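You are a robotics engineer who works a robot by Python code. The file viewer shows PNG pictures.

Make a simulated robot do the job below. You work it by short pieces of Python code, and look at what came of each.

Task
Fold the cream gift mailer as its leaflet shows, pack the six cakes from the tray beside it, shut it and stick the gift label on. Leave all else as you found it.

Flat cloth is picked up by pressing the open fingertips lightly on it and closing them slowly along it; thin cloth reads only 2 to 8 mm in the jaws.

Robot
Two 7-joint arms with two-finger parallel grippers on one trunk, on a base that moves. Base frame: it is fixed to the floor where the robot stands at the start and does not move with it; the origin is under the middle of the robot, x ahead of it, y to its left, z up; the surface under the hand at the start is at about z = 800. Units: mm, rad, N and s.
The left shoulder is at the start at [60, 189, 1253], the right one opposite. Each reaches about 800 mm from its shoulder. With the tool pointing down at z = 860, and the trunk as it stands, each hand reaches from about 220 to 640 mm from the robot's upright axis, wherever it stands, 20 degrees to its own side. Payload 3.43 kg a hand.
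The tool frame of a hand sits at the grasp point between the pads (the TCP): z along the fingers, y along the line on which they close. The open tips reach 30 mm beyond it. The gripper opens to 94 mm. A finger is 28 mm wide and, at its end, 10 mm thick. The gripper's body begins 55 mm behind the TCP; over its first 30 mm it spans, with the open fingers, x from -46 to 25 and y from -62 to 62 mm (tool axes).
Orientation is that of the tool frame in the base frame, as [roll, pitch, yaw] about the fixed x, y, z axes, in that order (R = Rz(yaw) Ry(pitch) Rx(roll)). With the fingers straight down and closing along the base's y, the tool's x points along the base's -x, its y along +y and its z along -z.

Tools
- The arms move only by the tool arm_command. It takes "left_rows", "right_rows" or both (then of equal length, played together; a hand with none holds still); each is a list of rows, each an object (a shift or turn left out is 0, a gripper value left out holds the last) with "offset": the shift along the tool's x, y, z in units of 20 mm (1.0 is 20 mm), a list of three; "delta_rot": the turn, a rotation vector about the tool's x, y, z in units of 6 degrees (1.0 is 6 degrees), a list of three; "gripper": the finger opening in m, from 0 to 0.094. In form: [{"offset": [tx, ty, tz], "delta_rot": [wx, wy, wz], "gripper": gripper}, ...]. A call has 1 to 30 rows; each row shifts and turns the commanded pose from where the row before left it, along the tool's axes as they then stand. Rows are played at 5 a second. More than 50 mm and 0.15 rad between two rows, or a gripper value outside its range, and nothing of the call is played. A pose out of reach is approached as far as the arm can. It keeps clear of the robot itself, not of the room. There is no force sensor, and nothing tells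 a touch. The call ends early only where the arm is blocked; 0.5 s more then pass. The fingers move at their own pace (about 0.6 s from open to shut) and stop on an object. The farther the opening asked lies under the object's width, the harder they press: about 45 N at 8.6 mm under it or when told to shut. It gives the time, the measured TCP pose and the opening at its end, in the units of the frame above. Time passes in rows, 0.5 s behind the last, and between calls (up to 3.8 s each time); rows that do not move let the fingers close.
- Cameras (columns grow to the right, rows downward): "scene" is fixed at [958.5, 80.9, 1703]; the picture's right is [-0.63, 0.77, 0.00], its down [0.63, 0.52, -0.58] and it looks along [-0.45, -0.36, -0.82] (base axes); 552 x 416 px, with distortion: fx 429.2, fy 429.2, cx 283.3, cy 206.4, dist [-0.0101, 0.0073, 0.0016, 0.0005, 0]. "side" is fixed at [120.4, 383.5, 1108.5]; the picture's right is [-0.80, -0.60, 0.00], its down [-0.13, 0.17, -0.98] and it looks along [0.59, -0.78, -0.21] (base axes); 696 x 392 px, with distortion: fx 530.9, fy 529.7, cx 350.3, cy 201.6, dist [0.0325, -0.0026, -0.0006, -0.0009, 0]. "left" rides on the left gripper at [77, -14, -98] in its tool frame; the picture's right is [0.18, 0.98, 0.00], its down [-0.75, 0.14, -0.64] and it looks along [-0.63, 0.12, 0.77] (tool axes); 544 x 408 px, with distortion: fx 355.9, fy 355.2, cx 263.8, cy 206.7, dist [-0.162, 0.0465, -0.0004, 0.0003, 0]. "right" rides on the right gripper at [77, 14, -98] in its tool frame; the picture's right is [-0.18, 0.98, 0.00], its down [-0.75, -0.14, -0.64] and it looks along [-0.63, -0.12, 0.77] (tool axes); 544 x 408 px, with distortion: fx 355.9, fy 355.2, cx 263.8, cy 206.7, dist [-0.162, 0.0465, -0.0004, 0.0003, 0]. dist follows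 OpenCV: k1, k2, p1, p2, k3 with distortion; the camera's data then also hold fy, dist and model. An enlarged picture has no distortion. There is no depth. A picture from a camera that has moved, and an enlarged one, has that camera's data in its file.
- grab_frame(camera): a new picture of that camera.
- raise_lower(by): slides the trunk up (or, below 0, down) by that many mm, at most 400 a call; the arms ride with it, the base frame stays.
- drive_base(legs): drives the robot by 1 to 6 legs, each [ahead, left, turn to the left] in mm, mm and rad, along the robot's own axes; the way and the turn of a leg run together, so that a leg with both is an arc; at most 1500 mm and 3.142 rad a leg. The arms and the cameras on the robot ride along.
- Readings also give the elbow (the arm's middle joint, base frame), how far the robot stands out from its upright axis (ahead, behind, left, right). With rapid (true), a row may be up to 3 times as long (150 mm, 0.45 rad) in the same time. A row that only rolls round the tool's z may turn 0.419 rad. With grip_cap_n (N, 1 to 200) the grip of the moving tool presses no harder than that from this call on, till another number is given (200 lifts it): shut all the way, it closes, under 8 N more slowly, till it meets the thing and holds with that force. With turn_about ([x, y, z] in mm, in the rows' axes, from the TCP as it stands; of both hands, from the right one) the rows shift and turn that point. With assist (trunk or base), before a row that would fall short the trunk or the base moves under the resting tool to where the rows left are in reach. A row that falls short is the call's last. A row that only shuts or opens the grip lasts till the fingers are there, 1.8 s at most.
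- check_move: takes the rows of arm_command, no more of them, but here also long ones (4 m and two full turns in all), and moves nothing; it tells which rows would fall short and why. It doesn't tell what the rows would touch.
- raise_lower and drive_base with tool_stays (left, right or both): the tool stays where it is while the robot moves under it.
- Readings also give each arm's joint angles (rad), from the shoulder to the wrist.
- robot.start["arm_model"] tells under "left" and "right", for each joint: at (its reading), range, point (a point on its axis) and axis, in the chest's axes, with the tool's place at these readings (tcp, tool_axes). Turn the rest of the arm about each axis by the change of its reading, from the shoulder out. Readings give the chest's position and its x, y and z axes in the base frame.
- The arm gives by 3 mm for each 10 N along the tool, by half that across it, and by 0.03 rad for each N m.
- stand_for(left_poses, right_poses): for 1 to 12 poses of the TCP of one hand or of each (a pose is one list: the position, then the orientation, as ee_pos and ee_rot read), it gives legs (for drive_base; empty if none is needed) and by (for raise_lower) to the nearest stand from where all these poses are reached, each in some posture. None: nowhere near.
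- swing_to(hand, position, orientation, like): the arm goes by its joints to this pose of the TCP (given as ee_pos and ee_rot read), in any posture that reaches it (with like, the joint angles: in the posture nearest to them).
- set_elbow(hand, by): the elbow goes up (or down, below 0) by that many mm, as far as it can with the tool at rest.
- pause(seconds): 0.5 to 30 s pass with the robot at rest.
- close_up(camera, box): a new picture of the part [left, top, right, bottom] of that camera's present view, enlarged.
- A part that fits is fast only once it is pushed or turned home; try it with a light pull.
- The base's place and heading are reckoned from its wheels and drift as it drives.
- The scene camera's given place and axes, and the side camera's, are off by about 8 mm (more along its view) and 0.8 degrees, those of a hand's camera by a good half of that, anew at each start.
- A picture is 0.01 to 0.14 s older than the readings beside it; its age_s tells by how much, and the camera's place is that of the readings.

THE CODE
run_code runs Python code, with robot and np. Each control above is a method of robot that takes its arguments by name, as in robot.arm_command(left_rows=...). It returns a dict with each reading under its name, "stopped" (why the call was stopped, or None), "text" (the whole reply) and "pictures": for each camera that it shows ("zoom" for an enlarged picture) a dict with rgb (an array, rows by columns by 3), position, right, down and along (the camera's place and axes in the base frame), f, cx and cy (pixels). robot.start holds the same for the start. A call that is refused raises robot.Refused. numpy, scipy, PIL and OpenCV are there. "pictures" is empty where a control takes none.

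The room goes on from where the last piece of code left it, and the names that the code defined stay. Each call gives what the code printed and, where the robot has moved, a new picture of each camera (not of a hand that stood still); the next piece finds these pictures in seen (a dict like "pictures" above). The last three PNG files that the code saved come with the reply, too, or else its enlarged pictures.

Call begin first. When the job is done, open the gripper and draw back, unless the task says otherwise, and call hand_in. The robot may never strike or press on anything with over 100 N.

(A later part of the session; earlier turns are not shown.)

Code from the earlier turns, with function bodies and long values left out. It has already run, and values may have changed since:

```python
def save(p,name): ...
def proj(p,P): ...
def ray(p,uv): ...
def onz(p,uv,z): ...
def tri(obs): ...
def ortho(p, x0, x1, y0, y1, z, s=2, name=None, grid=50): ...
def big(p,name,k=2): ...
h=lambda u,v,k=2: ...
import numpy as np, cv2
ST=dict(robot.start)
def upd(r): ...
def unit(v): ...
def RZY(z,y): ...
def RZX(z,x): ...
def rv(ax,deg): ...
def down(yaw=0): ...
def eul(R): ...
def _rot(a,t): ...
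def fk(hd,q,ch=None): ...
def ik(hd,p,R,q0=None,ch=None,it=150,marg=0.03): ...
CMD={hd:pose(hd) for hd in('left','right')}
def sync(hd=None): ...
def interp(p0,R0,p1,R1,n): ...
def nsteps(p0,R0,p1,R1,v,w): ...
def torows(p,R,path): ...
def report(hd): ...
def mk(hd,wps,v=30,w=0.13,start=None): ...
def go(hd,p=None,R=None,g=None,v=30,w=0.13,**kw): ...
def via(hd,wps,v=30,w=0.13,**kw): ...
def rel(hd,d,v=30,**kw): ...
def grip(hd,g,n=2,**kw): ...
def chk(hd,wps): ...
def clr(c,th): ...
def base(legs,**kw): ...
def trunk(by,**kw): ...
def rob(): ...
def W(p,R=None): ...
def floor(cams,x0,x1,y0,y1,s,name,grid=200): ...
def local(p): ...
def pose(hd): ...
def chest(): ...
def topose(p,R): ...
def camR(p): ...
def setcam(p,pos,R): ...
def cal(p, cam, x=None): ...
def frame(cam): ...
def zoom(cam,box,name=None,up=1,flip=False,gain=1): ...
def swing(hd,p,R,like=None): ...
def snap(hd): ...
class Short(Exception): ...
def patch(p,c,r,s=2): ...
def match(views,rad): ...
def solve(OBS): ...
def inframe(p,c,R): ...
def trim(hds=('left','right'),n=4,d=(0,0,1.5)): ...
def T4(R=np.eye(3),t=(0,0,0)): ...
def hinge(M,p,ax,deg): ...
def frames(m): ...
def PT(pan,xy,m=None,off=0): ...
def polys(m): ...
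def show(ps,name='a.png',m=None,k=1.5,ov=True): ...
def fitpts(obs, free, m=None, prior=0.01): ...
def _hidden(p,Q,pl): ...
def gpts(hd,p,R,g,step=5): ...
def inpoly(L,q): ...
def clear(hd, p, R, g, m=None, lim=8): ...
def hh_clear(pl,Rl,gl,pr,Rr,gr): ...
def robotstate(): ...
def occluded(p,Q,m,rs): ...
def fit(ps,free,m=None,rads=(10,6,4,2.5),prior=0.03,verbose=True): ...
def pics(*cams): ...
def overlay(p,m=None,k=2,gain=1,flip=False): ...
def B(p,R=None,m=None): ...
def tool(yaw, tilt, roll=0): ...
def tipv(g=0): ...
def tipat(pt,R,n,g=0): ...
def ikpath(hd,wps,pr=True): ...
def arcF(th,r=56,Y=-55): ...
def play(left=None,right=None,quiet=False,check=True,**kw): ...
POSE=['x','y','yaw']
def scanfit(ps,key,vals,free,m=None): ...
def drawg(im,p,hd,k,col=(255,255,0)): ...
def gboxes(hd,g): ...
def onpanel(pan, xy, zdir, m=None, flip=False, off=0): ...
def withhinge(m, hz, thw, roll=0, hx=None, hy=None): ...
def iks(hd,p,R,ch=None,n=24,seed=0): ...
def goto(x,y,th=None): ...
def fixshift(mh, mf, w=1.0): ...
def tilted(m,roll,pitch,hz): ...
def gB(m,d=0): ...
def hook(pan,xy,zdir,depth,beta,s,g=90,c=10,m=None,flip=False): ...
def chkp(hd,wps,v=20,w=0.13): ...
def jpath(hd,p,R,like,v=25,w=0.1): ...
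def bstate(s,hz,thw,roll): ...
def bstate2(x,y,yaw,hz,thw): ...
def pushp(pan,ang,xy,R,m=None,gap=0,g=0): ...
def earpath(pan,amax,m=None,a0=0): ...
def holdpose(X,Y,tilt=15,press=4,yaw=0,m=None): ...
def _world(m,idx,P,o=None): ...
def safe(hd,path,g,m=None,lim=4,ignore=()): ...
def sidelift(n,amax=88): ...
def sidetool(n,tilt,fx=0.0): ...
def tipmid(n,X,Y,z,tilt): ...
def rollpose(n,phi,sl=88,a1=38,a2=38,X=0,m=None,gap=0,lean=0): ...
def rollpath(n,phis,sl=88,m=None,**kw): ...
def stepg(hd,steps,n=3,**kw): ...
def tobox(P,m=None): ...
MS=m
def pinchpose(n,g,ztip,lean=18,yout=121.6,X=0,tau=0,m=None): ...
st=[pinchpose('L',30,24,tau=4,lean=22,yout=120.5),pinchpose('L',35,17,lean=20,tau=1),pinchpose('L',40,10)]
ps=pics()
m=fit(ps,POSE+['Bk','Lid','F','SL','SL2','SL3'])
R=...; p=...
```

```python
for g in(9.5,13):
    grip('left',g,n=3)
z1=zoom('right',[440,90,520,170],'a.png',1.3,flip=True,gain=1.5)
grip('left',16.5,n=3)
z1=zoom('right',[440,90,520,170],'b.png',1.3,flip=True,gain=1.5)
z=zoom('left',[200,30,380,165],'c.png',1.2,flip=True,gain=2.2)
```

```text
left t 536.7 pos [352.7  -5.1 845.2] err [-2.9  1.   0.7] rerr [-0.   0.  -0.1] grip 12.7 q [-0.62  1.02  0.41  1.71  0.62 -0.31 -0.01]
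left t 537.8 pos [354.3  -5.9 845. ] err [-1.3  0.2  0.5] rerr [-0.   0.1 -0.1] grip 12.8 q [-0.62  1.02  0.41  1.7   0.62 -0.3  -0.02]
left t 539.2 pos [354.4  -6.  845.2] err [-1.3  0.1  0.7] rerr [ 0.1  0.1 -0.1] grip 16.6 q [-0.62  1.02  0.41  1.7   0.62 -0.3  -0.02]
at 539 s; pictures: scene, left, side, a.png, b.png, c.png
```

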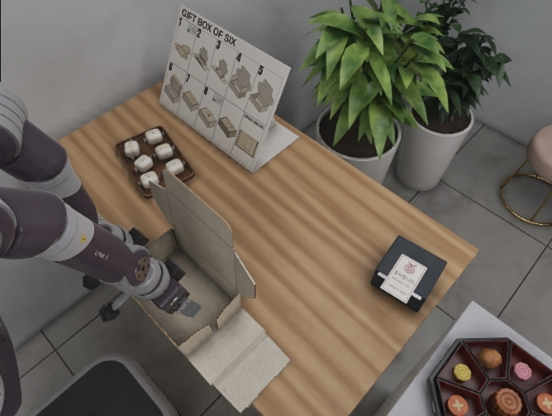

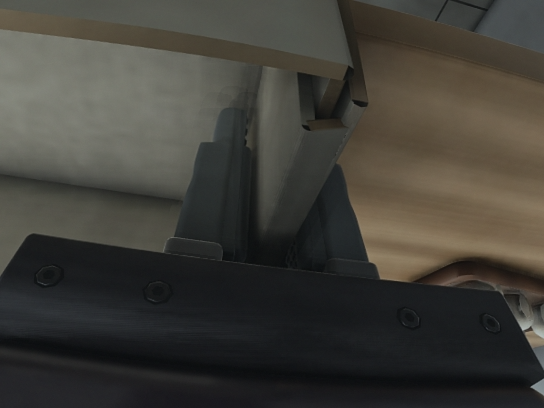

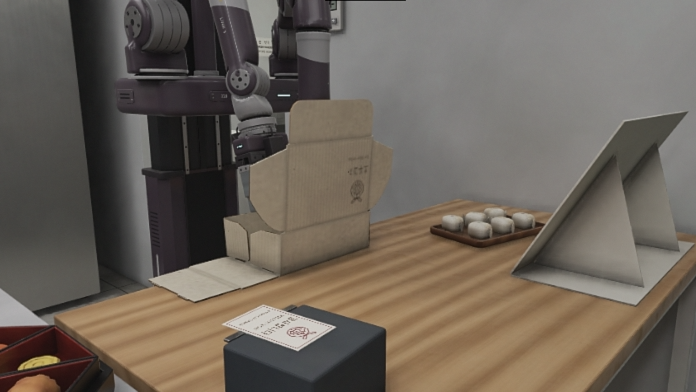

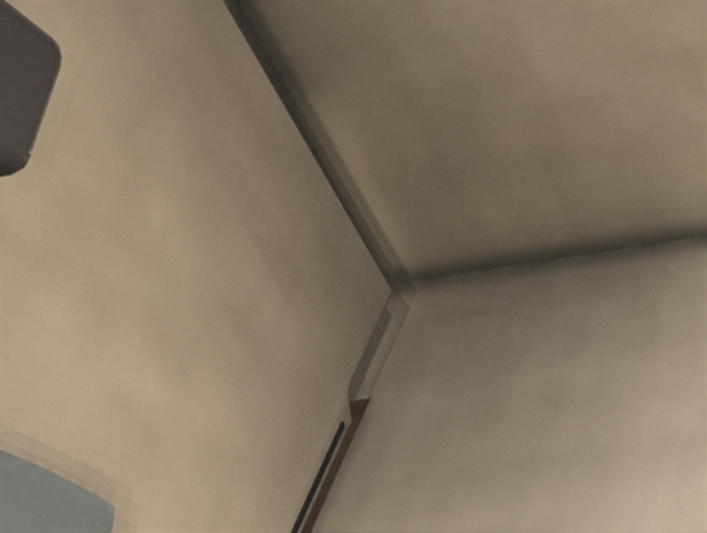

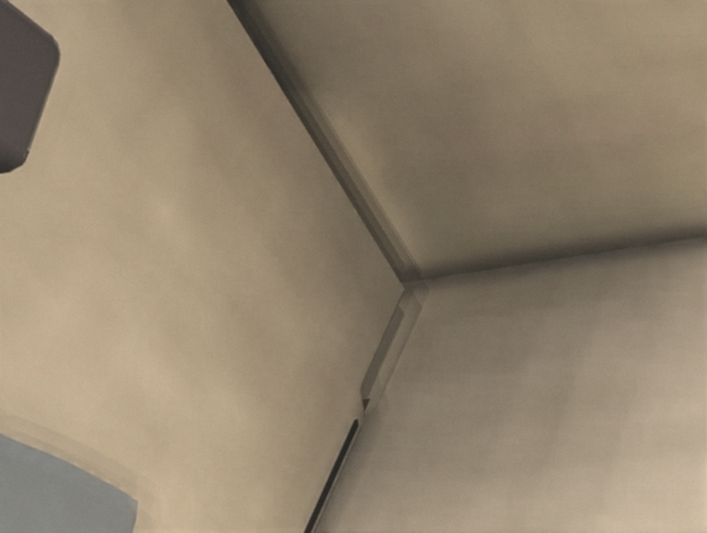

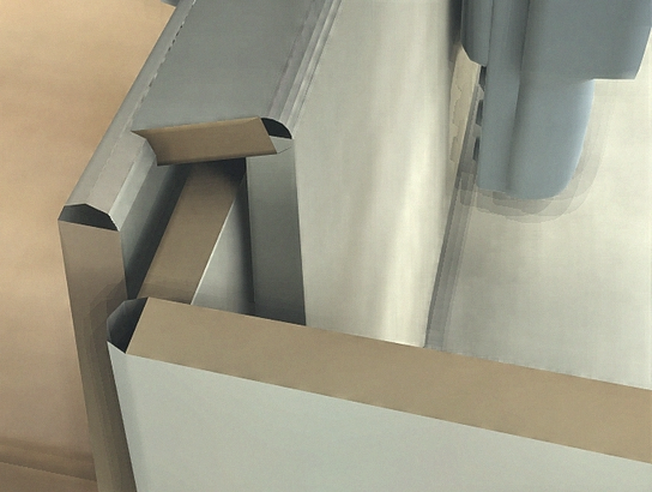

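```python
ps=pics(); m=fit(ps,POSE+['Bk','Lid','F'],{**MS,'SL':90,'SL2':70,'SL3':110}); print(tobox(pose('left')[0],m))
p,R,_=pinchpose('L',13,16,lean=26,X=30); print(clear('left',p,R,16,m,lim=12))
go('left',p,R,v=5,w=0.04)
grip('left',11.5,n=3)
for zt in(12,9,6,4):
    p,R,_=pinchpose('L',13,zt,lean=26,X=30); go('left',p,R,v=2)
    if (pose('left')[0]-p)[2]>4.5: break
z1=zoom('right',[440,90,520,170],'b.png',1.3,flip=True,gain=1.5)
z=zoom('left',[180,0,400,200],'c.png',1.2,flip=True,gain=2.2)
```

```text
x=362.0 y=-117.6 yaw=-1.0 Bk=90.5 Lid=-6.6 F=89.6 | n [51, 192, 560, 535] med 0.3
[ -9.581 111.443  45.2  ]
{'fin+:FL': 5.2, 'fin-:FL': 11.2, 'tip+:BL': 5.8, 'tip-:BL': 7.1, 'fin+:BL': 6.2, 'fin-:BL': 7.1, 'tip+:SL': 2.0, 'tip-:SL': 11.8, 'fin+:SL': 1.9, 'fin-:SL': 11.9, 'body:SL': 9.1, 'fin+:SL2': 1.9, 'fin-:SL2': 5.2, 'body:SL2': 6.6, 'tip+:SL3': 8.7, 'tip-:SL3': 5.1, 'fin+:SL3': 8.6, 'fin-:SL3': 5.1, 'body:SL3': 6.6}
left t 540.8 pos [380.8  -6.4 850.4] err [-0.7 -0.  -0.1] rerr [ 0.3  0.2 -0.2] grip 16.6 q [-0.62  1.03  0.42  1.68  0.63 -0.44 -0.02]
left t 541.7 pos [379.2  -5.5 849.7] err [-2.3  0.9 -0.8] rerr [ 0.3  0.3 -0.2] grip 13.8 q [-0.62  1.02  0.42  1.69  0.63 -0.45 -0.02]
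left t 542.4 pos [380.5  -5.5 850.5] err [-1.   0.9  4. ] rerr [ 0.3  0.2 -0.1] grip 13.8 q [-0.62  1.03  0.42  1.68  0.63 -0.44 -0.02]
left t 543.2 pos [380.4  -6.7 846.7] err [-1.1 -0.3  3.2] rerr [ 0.4  0.1 -0. ] grip 14.1 q [-0.62  1.04  0.42  1.67  0.63 -0.45 -0.02]
left t 543.7 pos [379.8  -6.3 845.1] err [-1.7  0.1  4.6] rerr [ 0.1  0.1 -0. ] grip 14.1 q [-0.62  1.05  0.42  1.66  0.63 -0.45 -0.02]
at 544 s; pictures: scene, left, side, b.png, c.png
```

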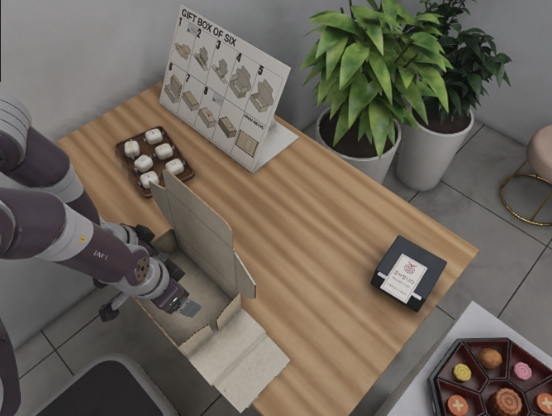

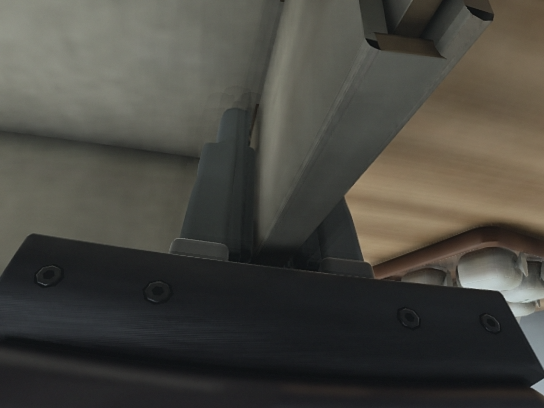

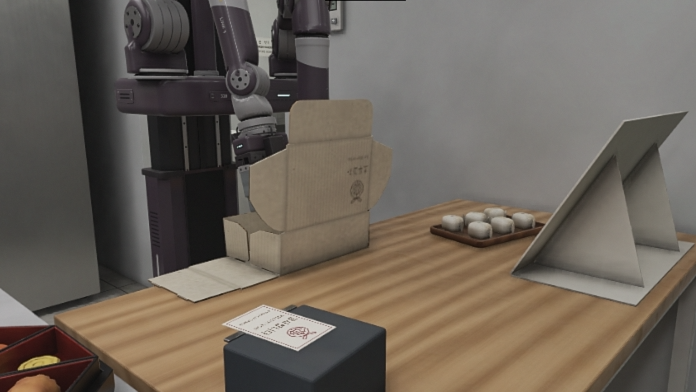

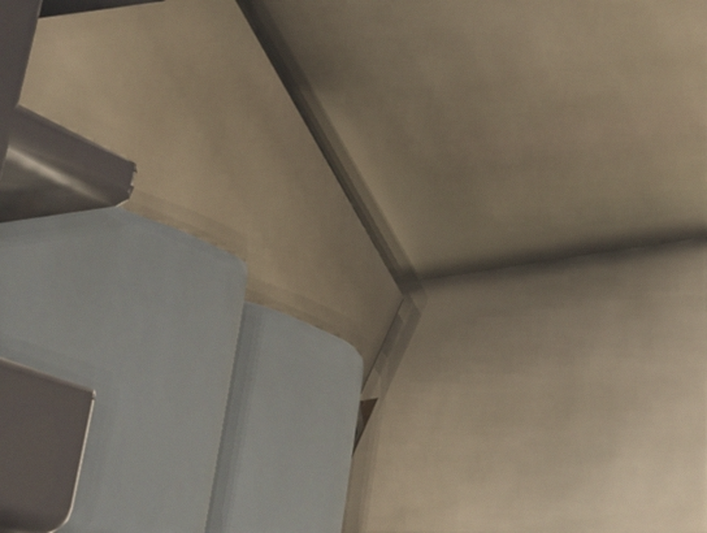

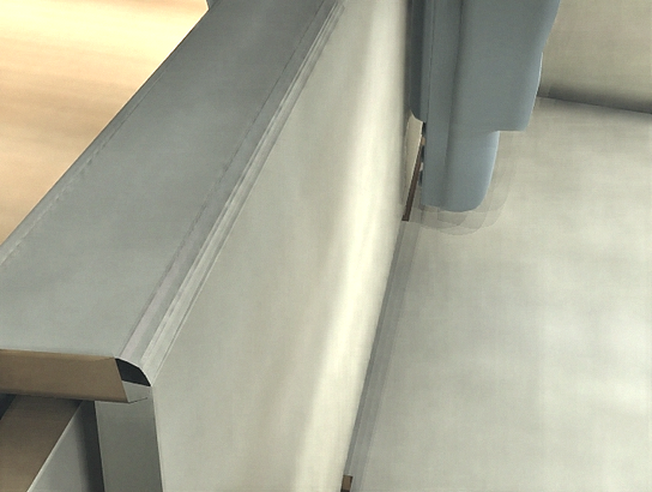

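```python
p,R,_=pinchpose('L',13,9,lean=26,X=30); go('left',p,R,v=3,quiet=True)
grip('left',18,n=3,quiet=True); grip('left',28,n=3)
p,R=CMD['left']; go('left',p-R[:,2]*100,R,v=12)
z1=zoom('right',[420,0,544,200],'b.png',1.6,flip=True,gain=1.5)
z=zoom('left',[180,0,400,200],'c.png',1.2,flip=True,gain=2.2)
```

```text
left t 546.2 pos [380.7  -6.2 843.3] err [-0.8  0.2 -0.2] rerr [ 0.2  0.1 -0.1] grip 27.8 q [-0.62  1.04  0.43  1.67  0.62 -0.45 -0.01]
left t 548.5 pos [335.6  -5.6 932.3] err [-2.   0.3 -1. ] rerr [ 0.2  0.1 -0.1] grip 27.8 q [-0.71  0.72  0.45  1.98  0.7  -0.46 -0.  ]
at 548 s; pictures: scene, left, side, b.png, c.png
```

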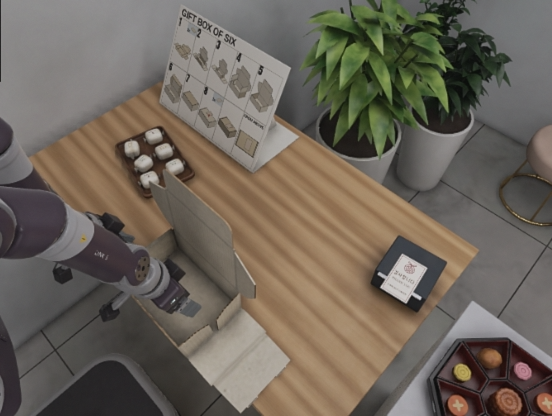

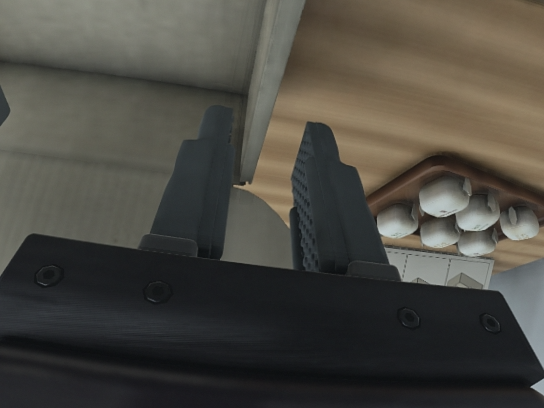

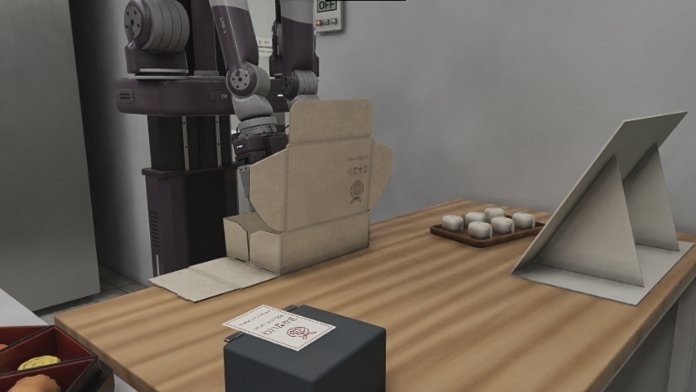

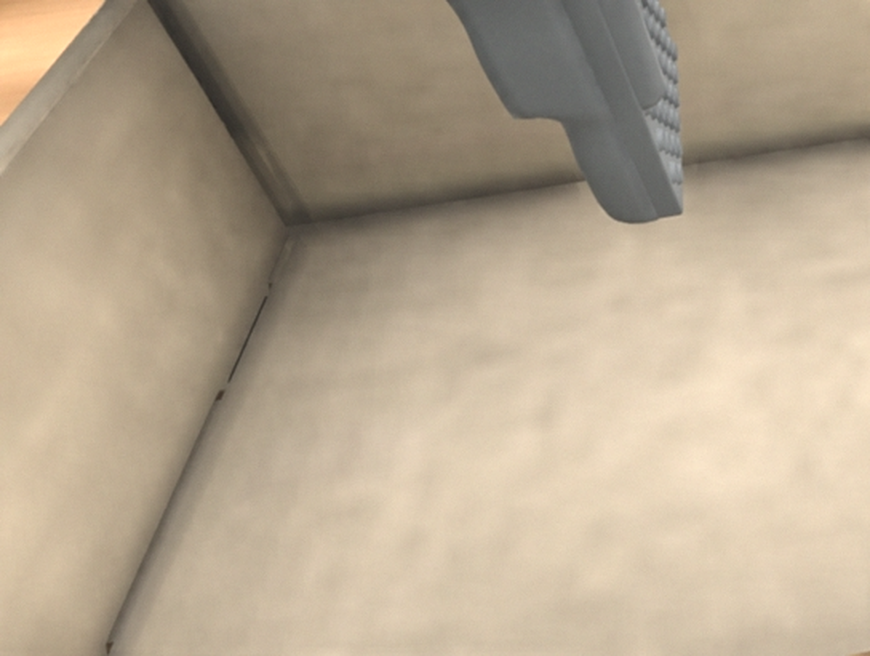

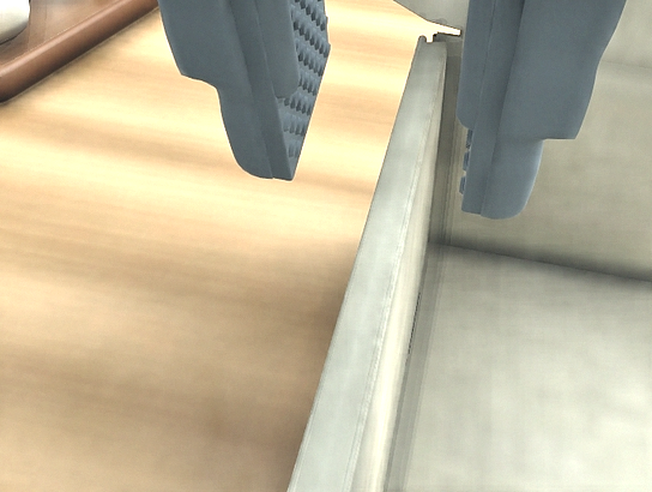

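```python
MS.update(SL=90.,SL2=90.,SL3=90.,FL=90.,BL=90.)
play(right=mk('right',[(CMD['right'][0]+[-10,-120,30],None)]),quiet=True)
ps=pics(); MS=fit(ps,POSE+['Bk','Lid','F','FR','BR'],{**MS,'x':362,'y':-117.6,'yaw':-1}); 
def wallgrip(n,m=None,zt=28,lean=20,X=10): return pinchpose(n,0,zt,lean=lean,X=X,yout=112.8,m=m)[:2]
p,R=wallgrip('L'); via('left',[(p-R[:,2]*70,R),(p,R)],v=15,quiet=True)
grip('left',0,n=3,grip_cap_n=20)
m0={**MS,'x':356.,'y':-30.,'yaw':0.}
p,R=wallgrip('L',m0); via('left',[(p+[0,0,0.5],R)],v=8,w=0.03)
grip('left',28,n=3,grip_cap_n=45,quiet=True)
go('left',p-R[:,2]*85,R,v=15)
ps=pics(); MS=fit(ps,POSE+['Bk','Lid','F','FR','BR'],m0); show(ps[1:3],k=1.3)
```

```text
x=361.2 y=-117.5 yaw=-1.1 Bk=90.1 Lid=-5.6 F=89.1 FR=88.9 BR=84.6 | n [125, 140, 444, 538] med 0.3
left t 553.1 pos [360.9  -4.2 862.2] err [-1.5  0.4 -0.3] rerr [-0.1  0.3 -0.1] grip 13.5 q [-0.61  0.96  0.43  1.73  0.63 -0.33 -0.03]
left t 555.8 pos [353.3  82.6 862.2] err [-1.8 -0.2 -0.8] rerr [ 0.   0.1 -0.3] grip 13.5 q [-0.38  0.86  0.59  1.82  0.3  -0.46  0.1 ]
left t 558.4 pos [324.6  82.9 943. ] err [-1.4  0.1  0.6] rerr [ 0.1  0.1 -0.3] grip 28.3 q [-0.43  0.56  0.57  2.08  0.36 -0.42  0.07]
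x=356.7 y=-29.3 yaw=-0.4 Bk=91.5 Lid=-7.7 F=88.9 FR=89.4 BR=85.5 | n [118, 134, 336, 540] med 0.27
at 558 s; pictures: scene, right, left, side, a.png
```

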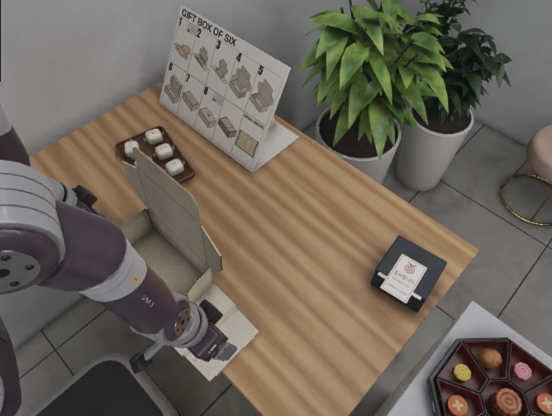

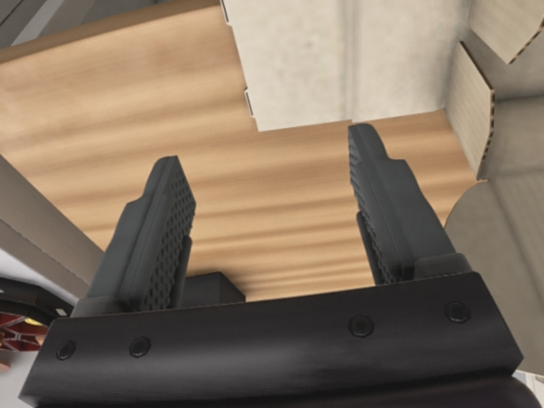

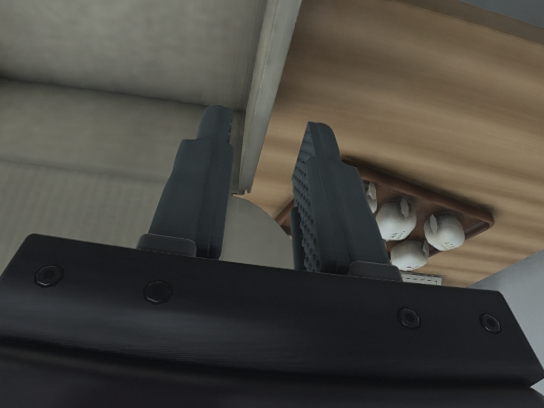

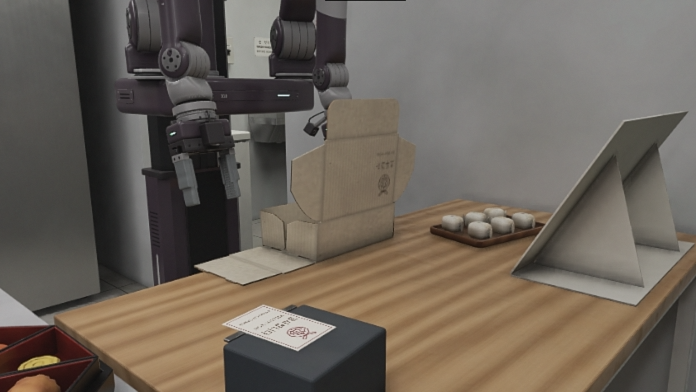

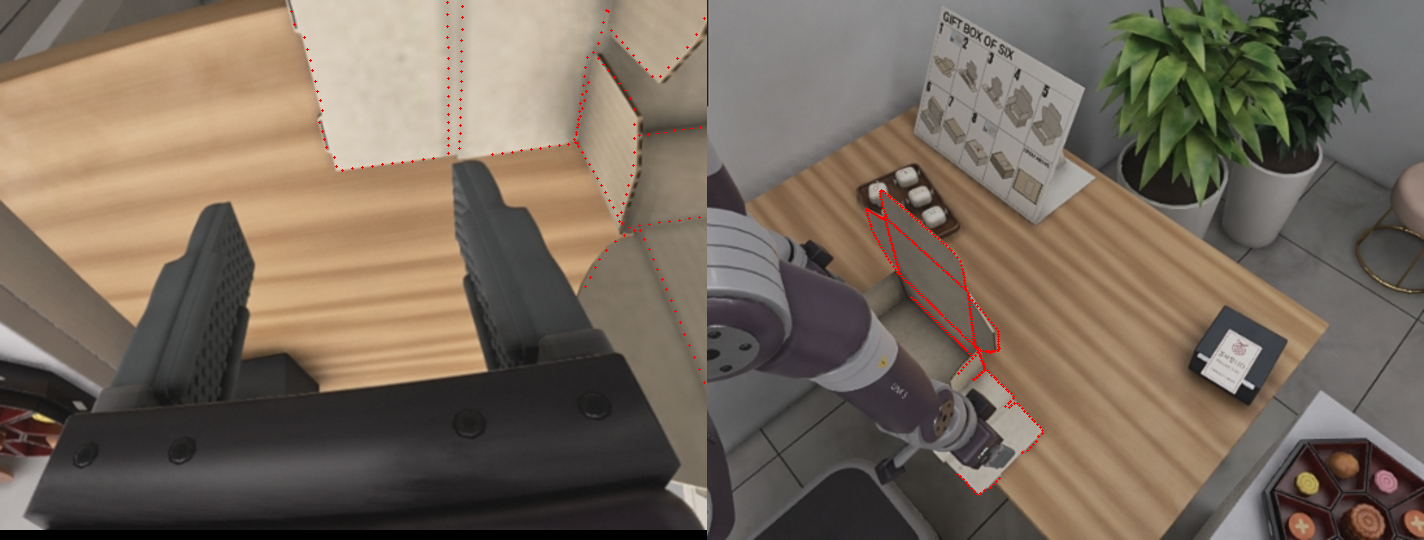

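```python
MS.update(Bk=90.3,Lid=-6.)
holdL=holdpose(10,42,tilt=18,press=4.5)
path=mk('left',[(holdL[0]+[-30,0,105],holdL[1],70),(holdL[0]+[-5,0,15],holdL[1])],20); safe('left',path,70); play(left=path,quiet=True)
go('left',*holdL,v=5)
grip('right',0,quiet=True)
ep=earpath('BR',138.5,a0=70); p,R,_=ep[0]
path=mk('right',[(p+[-20,-40,70],R),(p+[0,-8,0],R)],20); safe('right',path,0); print(chkp('right',[(p+[-20,-40,70],R),(p+[0,-8,0],R)]+[e[:2] for e in ep]))
play(right=path)
via('right',[e[:2] for e in ep],v=8)
via('right',[e[:2] for e in ep[-2::-1]],v=10,quiet=True)
rel('right',[-25,-25,25],quiet=True)
ps=pics(); MS=fit(ps,POSE+['FR','BR'],{**MS,'BR':88}); show([ps[1]],k=1.5)
```

```text
left t 561.7 pos [354.6  12.8 835.8] err [-2.5  0.1  4. ] rerr [-0.  -0.1 -0.3] grip 69.5 q [-0.57  1.    0.49  1.66  0.54 -0.33  0.03]
every row is in reach
right t 565.5 pos [ 396.7 -194.7  854.9] err [-0.1  0.6 -0.9] rerr [ 0.2 -0.2 -0. ] grip 0.0 q [ 0.31  1.33 -0.06  1.74 -1.96 -0.63  1.7 ]
right t 568.3 pos [ 378.  -130.5  853.5] err [-1.3 -0.3  0.8] rerr [ 0.2 -0.  -0.3] grip 0.0 q [ 0.16  1.23  0.12  1.88 -1.26 -0.64  1.13]
x=357.7 y=-27.9 yaw=-1.0 FR=91.8 BR=95.1 | n [35, 161, 51, 530] med 0.33
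at 572 s; pictures: scene, right, left, side, a.png
```

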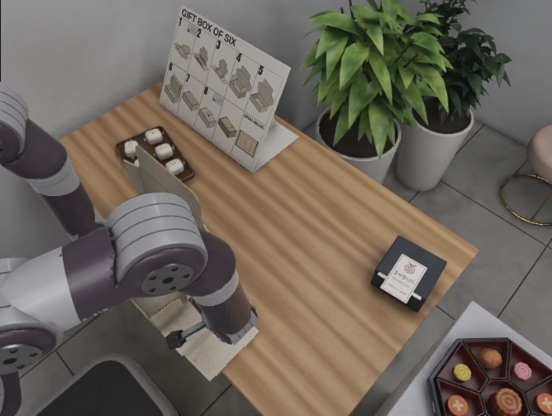

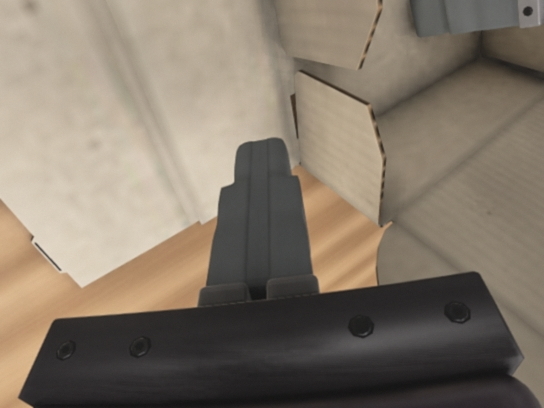

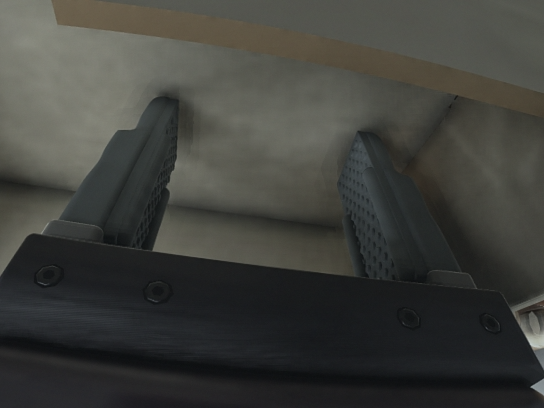

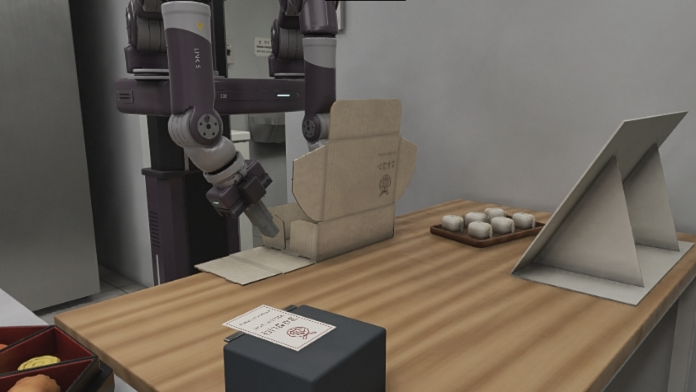

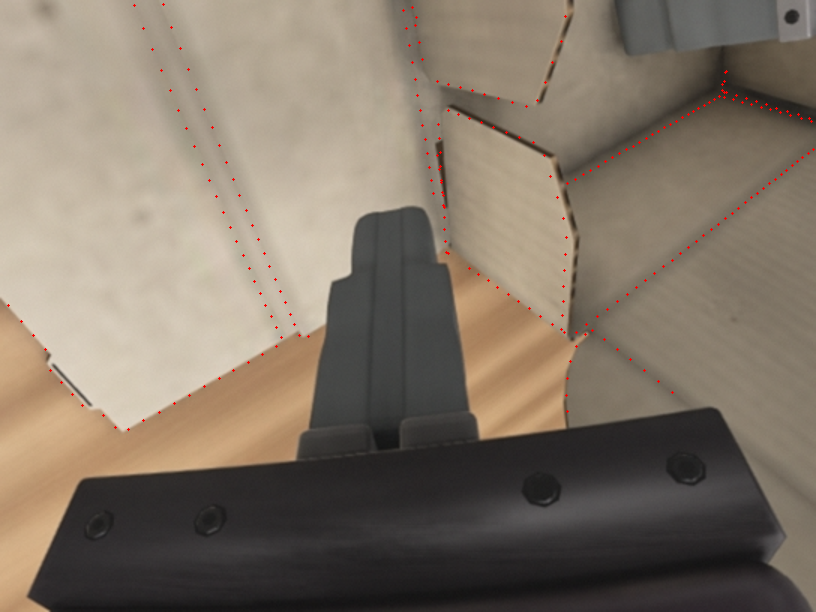

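```python
R=sidetool('R',25,0.12)
def tp(X,Y,z): return B([X,-Y,z])-R[:,2]*32
Yt=max(Y for Y in np.arange(80,125,0.5) if clear('right',tp(22,Y,50),R,0,{**MS,'BR':85}).get('tip+:BR',9)>0 and min([v for k,v in clear('right',tp(22,Y,50),R,0,{**MS,'BR':85}).items() if k.endswith('BR')]+[9])>0 and Y<110); print(Yt)
wp=[(tp(15,150,100),R),(tp(20,85,95),R),(tp(22,82,50),R)]
path=mk('right',wp,15); safe('right',path,0,lim=3); print(min(hh_clear(*pose('left'),70,*a[:2],0)[0] for a in path))
play(right=path,quiet=True)
via('right',[(tp(22,Yt,50),R)],v=3)
via('right',[(tp(22,84,50),R),(tp(20,90,100),R),(tp(0,150,100),R)],v=12,quiet=True)
go('right',*tipmid('R',0,160,60,35),quiet=True)
ps=pics(); MS=fit(ps,POSE+['FR','BR'],{**MS,'BR':89}); show([ps[1]],k=1.5)
```

```text
96.0
TOO NEAR right {'fin-:BR': 1.5}
Traceback (most recent call last):
  File "code94", line 6, in <module>
    path=mk('right',wp,15); safe('right',path,0,lim=3); print(min(hh_clear(*pose('left'),70,*a[:2],0)[0] for a in path))
                            ~~~~^^^^^^^^^^^^^^^^^^^^^^
  File "code74", line 20, in safe
    if bad: print('TOO NEAR',hd,bad); raise Short()
                                      ^^^^^^^^^^^^^
Short
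at 572 s; pictures: none, as the robot has not moved
```

```python
wp=[(tp(15,150,100),R),(tp(20,80,95),R),(tp(22,78,50),R)]
path=mk('right',wp,15); safe('right',path,0,lim=3); print(min(hh_clear(*pose('left'),70,*a[:2],0)[0] for a in path))
play(right=path,quiet=True)
via('right',[(tp(22,Yt,50),R)],v=3)
via('right',[(tp(22,82,50),R),(tp(20,88,100),R),(tp(0,150,100),R)],v=12,quiet=True)
go('right',*tipmid('R',0,160,60,35),quiet=True)
ps=pics(); MS=fit(ps,POSE+['FR','BR'],{**MS,'BR':89}); show([ps[1]],k=1.5)
```

```text
59.7
right t 576.3 pos [ 375.4 -137.3  880.1] err [1.4 0.3 1.3] rerr [ 0.3 -0.4 -0.1] grip 0.0 q [ 0.11  1.09  0.13  1.94 -1.34 -0.46  1.27]
x=357.8 y=-28.0 yaw=-1.0 FR=92.7 BR=87.5 | n [34, 170, 51, 534] med 0.33
at 580 s; pictures: scene, right, side, a.png
```

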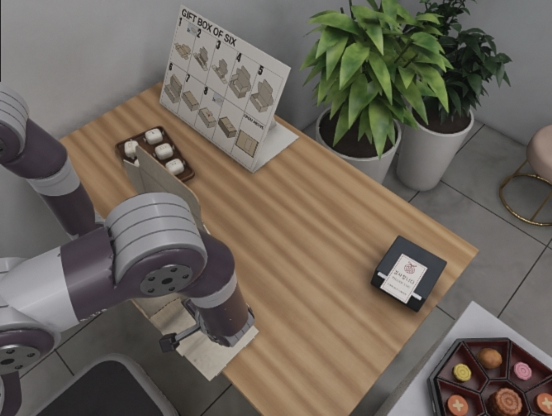

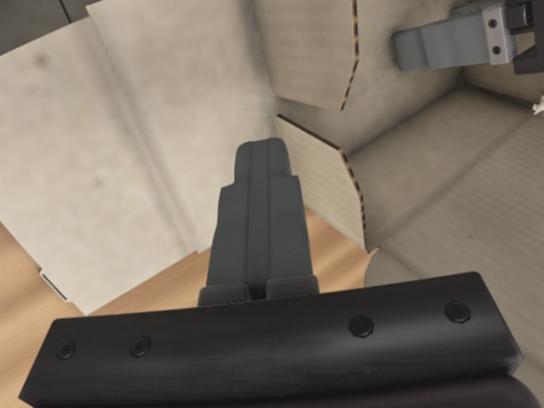

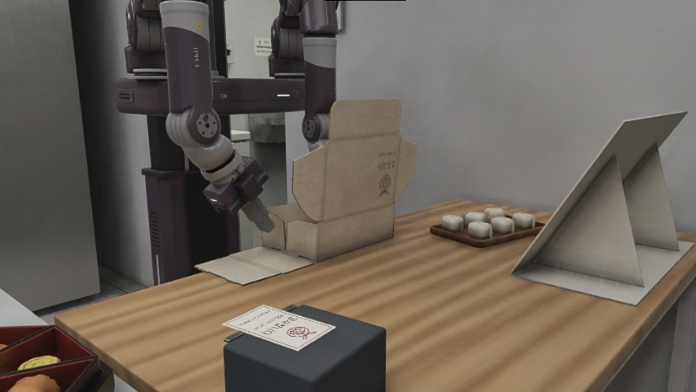

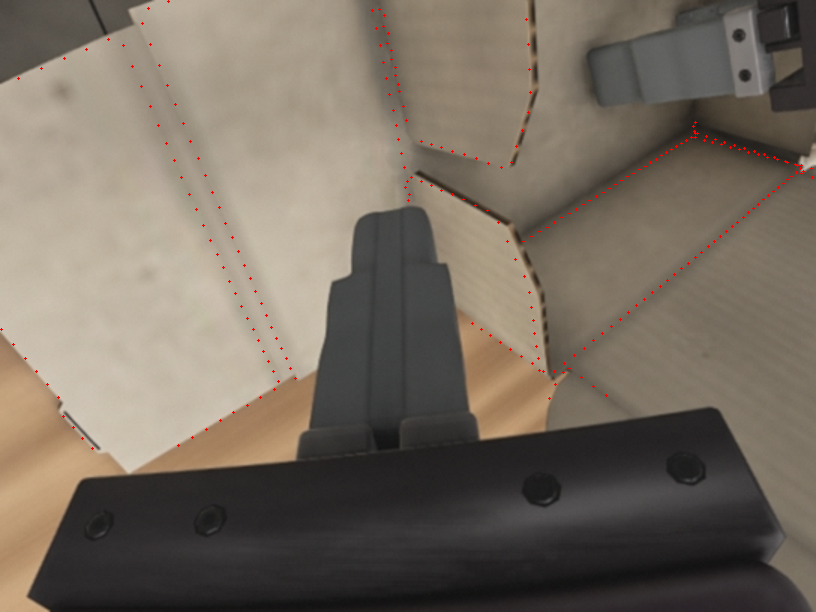

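```python
rel('left',[0,0,-1],quiet=True)
n='R'; print(B([-48,-270,0]),B([-48,-255,0]))
w0=[tipmid(n,-40,250,80,45),tipmid(n,-63,298,40,55),tipmid(n,-63,295,-24,55),tipmid(n,-63,256,-24,55)]
w1=[tipmid(n,-63,252,8,55),tipmid(n,-58,243,35,55),tipmid(n,-45,228,58,58),tipmid(n,-25,205,72,60)]
w2=[tipmid(n,-10,180,72,60),tipmid(n,0,158,60,60),tipmid(n,0,140,54,60),tipmid(n,0,129,52,60)]
o=ikpath('right',w0+w1+w2,pr=False); print(min(fk('right',q)[2][5][1] for q,_,_ in o),max(e for _,e,_ in o))
safe('right',mk('right',w0[:3],10),0,lim=3)
via('right',w0,v=20)
via('right',w1+w2[:2],v=7)
ps=pics(); m=scanfit(ps,'SR',range(30,90,3),POSE+['SR','SR3','FR','BR'],{**MS,'SR2':4,'SR3':4})
via('right',w2[2:],v=6)
ps=pics(); m=scanfit(ps,'SR',range(60,100,3),POSE+['SR','SR3'],{**MS,'SR2':2,'SR3':2}); show(ps[2:],k=1.3,m=m)
```

```text
[ 305.062 -297.067  800.   ] [ 305.327 -282.069  800.   ]
-518.9561555437135 0.049933385562756546
right t 584.1 pos [ 289.6 -309.2  794. ] err [-0.2 -0.2 -0.4] rerr [ 0.1 -0.1 -0.3] grip 0.0 q [ 0.82  1.69 -0.04  1.31 -2.44 -1.09  1.7 ]
right t 590.2 pos [ 354.2 -213.1  875.2] err [-0.3  0.6 -0.8] rerr [ 0.  -0.2  0. ] grip 0.0 q [ 0.55  1.44  0.02  1.54 -2.16 -1.12  1.7 ]
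x=361.6 y=-29.8 yaw=0.6 SR=63.2 SR3=-2.4(±2) FR=86.2 BR=96.9(±8) | n [36, 58, 228, 408] med 0.37
right t 591.8 pos [ 355.6 -185.   869.8] err [ 0.5 -0.3  1.8] rerr [ 0.  -0.3 -0. ] grip 0.0 q [ 0.48  1.44  0.05  1.57 -2.07 -1.09  1.65]
x=361.9 y=-29.9 yaw=0.6 SR=88.0 SR3=-1.6(±2) | n [35, 38, 197, 419] med 0.33
at 592 s; pictures: scene, right, side, a.png
```

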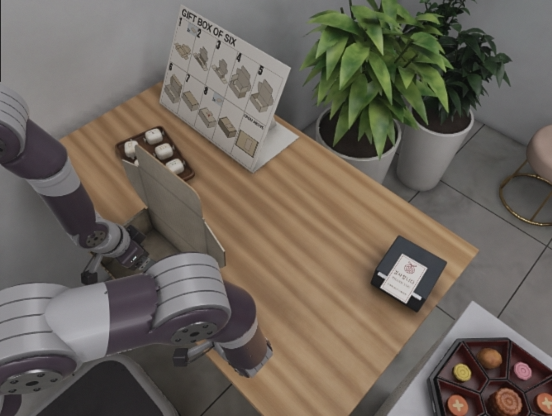

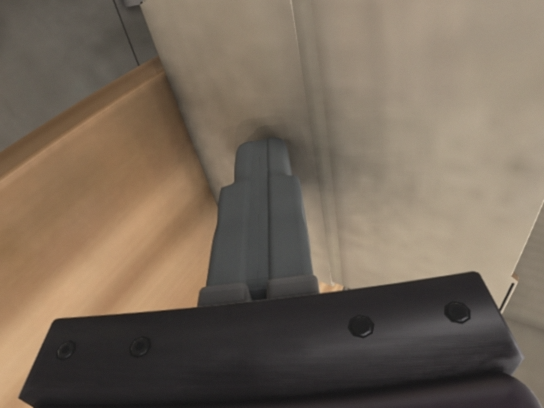

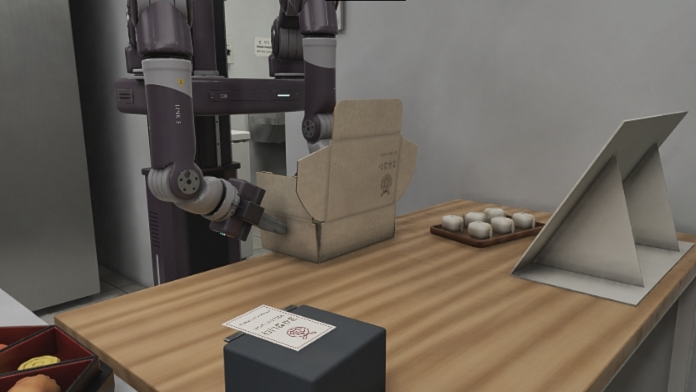

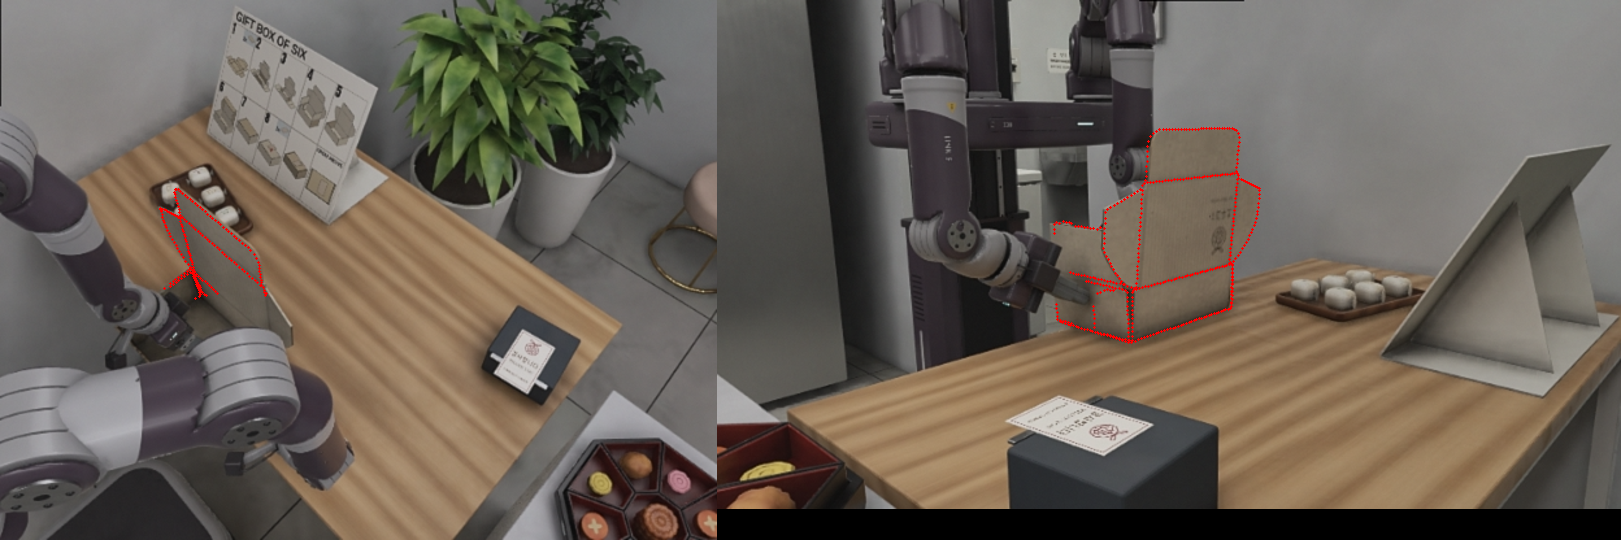

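```python
MS.update(x=361.8,y=-29.9,yaw=0.6,FR=90.,BR=90.,SR=88.)
rp=rollpath('R',[40,55,70,82,92,102,111,120,128,136,143,150],sl=87)
print([hh_clear(*pose('left'),70,*r[:3])[0] for r in rp])
p,R,g,_=rp[0]; out=rv([0,0,1],MS['yaw'])@[0,-1,0]
via('right',[(CMD['right'][0]+out*50,None),(p+out*95,R)],v=12,quiet=True)
grip('right',g,quiet=True)
ps=pics(); show([ps[1],ps[3]],k=1.3,ov=False)
via('right',[(p,R)],v=8)
stepg('right',[r[:3] for r in rp[1:6]])
stepg('right',[r[:3] for r in rp[6:]])
z=zoom('right',[150,0,330,135],'b.png',1.4,flip=True,gain=1.3)
ps=pics(); m=fit(ps,POSE+['SR','SR3'],{**rp[-1][3],'SR2':90,'SR3':60})
```

```text
[85.9, 75.8, 67.5, 62.2, 58.9, 57.7, 57.5, 58.3, 60.1, 62.7, 65.5, 69.1]
right t 597.4 pos [ 363.3 -170.7  887.4] err [ 0.1 -1.9  1. ] rerr [ 0.2 -0.1 -0. ] grip 73.8 q [ 0.47  1.53  0.04  1.42 -2.09 -1.35  1.7 ]
right t 600.7 pos [ 358.5 -148.1  882.8] err [-0.2  0.8  2.1] rerr [ 0.3 -0.1 -0.2] grip 61.4 q [ 0.31  1.13  0.25  1.86 -1.5  -0.76  1.22]
right t 604.8 pos [ 354.8 -142.4  869.3] err [0.7 1.3 1.6] rerr [ 0.1 -0.3 -0.2] grip 33.6 q [ 0.05  0.97  0.5   1.94 -0.47 -0.76  0.42]
x=358.3 y=-28.8 yaw=0.3 SR=88.4 SR3=58.4 | n [32, 103, 155, 404] med 0.28
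at 605 s; pictures: scene, right, side, a.png, b.png
```

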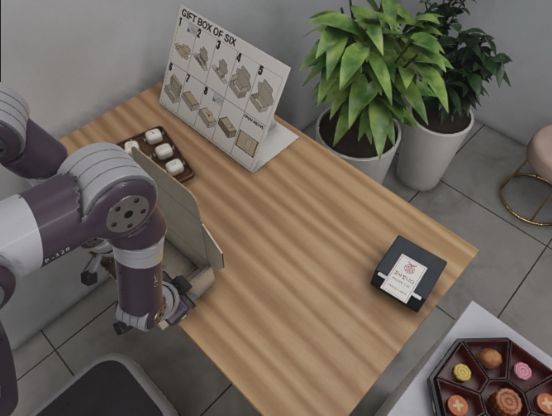

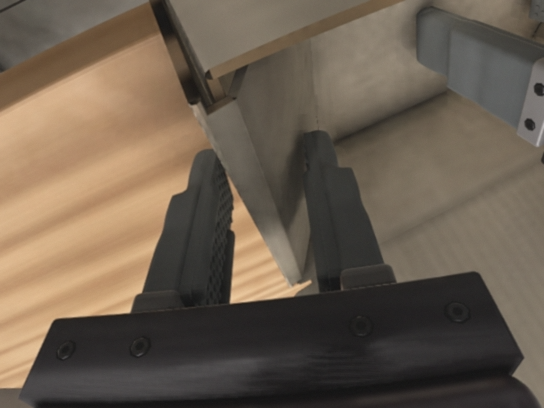

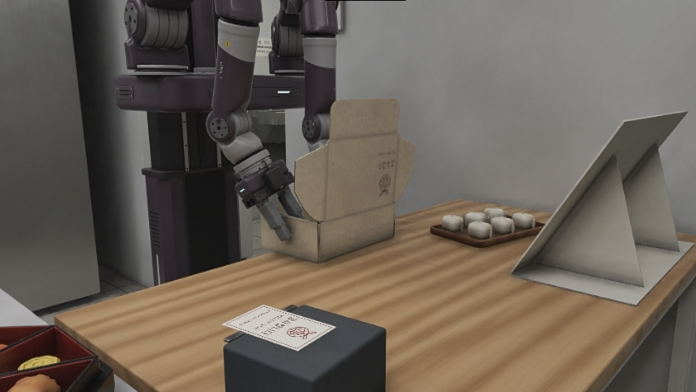

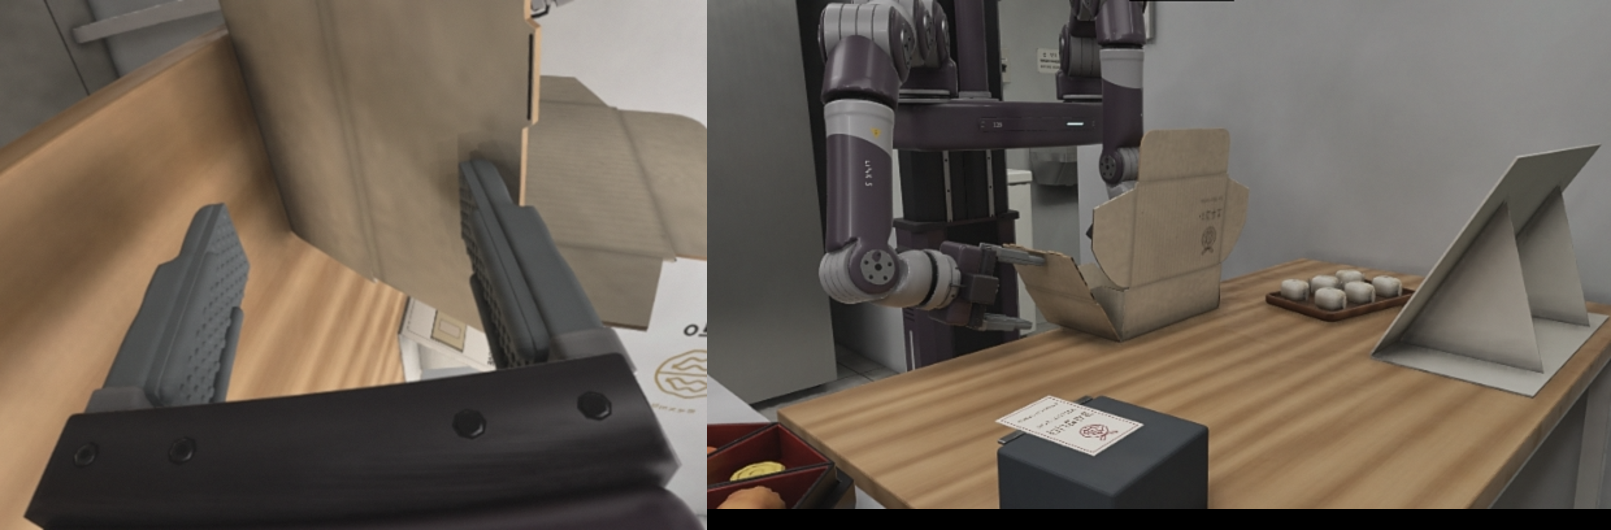

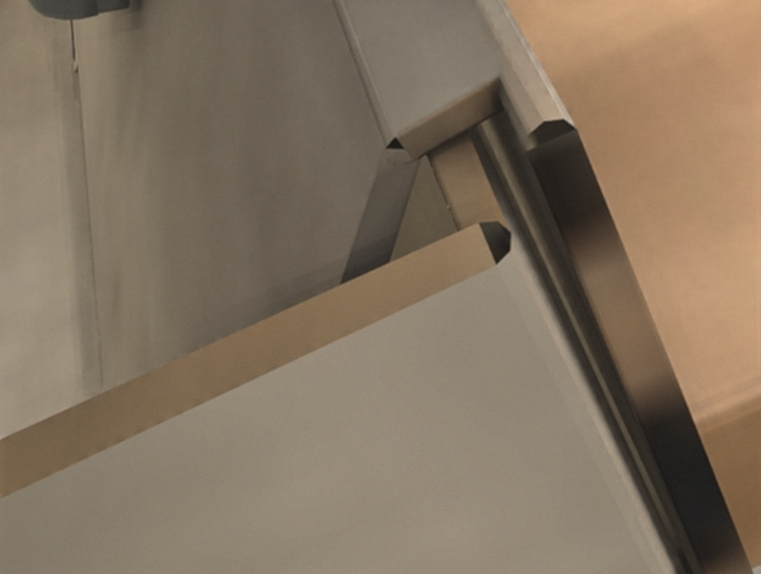

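```python
import inspect
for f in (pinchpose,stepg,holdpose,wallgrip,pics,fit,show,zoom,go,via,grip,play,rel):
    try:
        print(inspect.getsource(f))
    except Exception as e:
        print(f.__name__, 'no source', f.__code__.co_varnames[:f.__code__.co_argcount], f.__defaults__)
print(MS); print(m)
print(pose('left'),pose('right'))
```

```text
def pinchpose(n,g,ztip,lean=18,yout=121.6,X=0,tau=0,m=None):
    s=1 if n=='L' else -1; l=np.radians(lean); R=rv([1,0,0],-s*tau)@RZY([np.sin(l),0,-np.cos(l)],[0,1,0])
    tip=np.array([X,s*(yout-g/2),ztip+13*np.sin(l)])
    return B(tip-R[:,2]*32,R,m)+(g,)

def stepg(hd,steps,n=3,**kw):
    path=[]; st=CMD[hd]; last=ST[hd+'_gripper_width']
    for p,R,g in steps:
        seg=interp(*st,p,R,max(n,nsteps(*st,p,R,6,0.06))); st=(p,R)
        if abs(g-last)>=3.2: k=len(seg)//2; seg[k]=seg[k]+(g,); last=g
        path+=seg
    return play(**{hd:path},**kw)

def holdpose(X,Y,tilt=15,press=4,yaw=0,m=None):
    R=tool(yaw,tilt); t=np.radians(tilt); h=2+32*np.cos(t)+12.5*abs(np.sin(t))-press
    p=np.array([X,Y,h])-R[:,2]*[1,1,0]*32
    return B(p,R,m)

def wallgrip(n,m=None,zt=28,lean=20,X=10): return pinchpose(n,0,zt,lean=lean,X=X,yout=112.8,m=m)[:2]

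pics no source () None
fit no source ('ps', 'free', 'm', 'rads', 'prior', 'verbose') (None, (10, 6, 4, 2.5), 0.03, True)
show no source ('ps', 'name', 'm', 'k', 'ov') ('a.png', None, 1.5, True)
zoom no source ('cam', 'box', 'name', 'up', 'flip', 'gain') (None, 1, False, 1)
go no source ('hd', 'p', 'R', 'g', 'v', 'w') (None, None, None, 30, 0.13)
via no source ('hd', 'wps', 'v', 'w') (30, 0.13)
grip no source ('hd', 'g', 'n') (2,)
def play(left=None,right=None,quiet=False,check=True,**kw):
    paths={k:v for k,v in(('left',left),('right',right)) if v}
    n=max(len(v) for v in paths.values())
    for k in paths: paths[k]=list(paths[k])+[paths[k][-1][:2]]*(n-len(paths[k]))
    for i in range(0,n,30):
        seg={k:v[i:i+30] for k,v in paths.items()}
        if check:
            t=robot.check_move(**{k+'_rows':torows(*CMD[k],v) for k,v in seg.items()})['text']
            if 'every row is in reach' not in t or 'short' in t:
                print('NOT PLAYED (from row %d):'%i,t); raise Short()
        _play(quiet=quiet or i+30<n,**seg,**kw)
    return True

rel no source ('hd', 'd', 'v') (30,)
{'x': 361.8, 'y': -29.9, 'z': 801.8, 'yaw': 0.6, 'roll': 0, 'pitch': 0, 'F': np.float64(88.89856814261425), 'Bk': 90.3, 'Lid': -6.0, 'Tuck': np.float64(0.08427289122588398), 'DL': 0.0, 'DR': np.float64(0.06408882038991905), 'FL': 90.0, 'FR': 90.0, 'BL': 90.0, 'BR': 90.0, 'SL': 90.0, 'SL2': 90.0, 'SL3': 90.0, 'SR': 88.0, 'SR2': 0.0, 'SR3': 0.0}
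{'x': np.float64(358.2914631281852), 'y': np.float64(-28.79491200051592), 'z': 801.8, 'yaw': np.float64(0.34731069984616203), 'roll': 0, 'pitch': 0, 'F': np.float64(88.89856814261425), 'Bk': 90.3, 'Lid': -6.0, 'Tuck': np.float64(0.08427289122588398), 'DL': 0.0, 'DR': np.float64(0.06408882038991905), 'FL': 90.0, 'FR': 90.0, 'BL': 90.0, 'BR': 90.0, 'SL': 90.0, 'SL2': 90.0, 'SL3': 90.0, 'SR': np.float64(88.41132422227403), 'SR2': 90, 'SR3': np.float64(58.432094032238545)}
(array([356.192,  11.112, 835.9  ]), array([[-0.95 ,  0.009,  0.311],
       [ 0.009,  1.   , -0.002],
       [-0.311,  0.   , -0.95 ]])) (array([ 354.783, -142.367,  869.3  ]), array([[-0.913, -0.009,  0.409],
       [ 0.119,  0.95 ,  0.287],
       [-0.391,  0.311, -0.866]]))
at 605 s; pictures: none, as the robot has not moved
```

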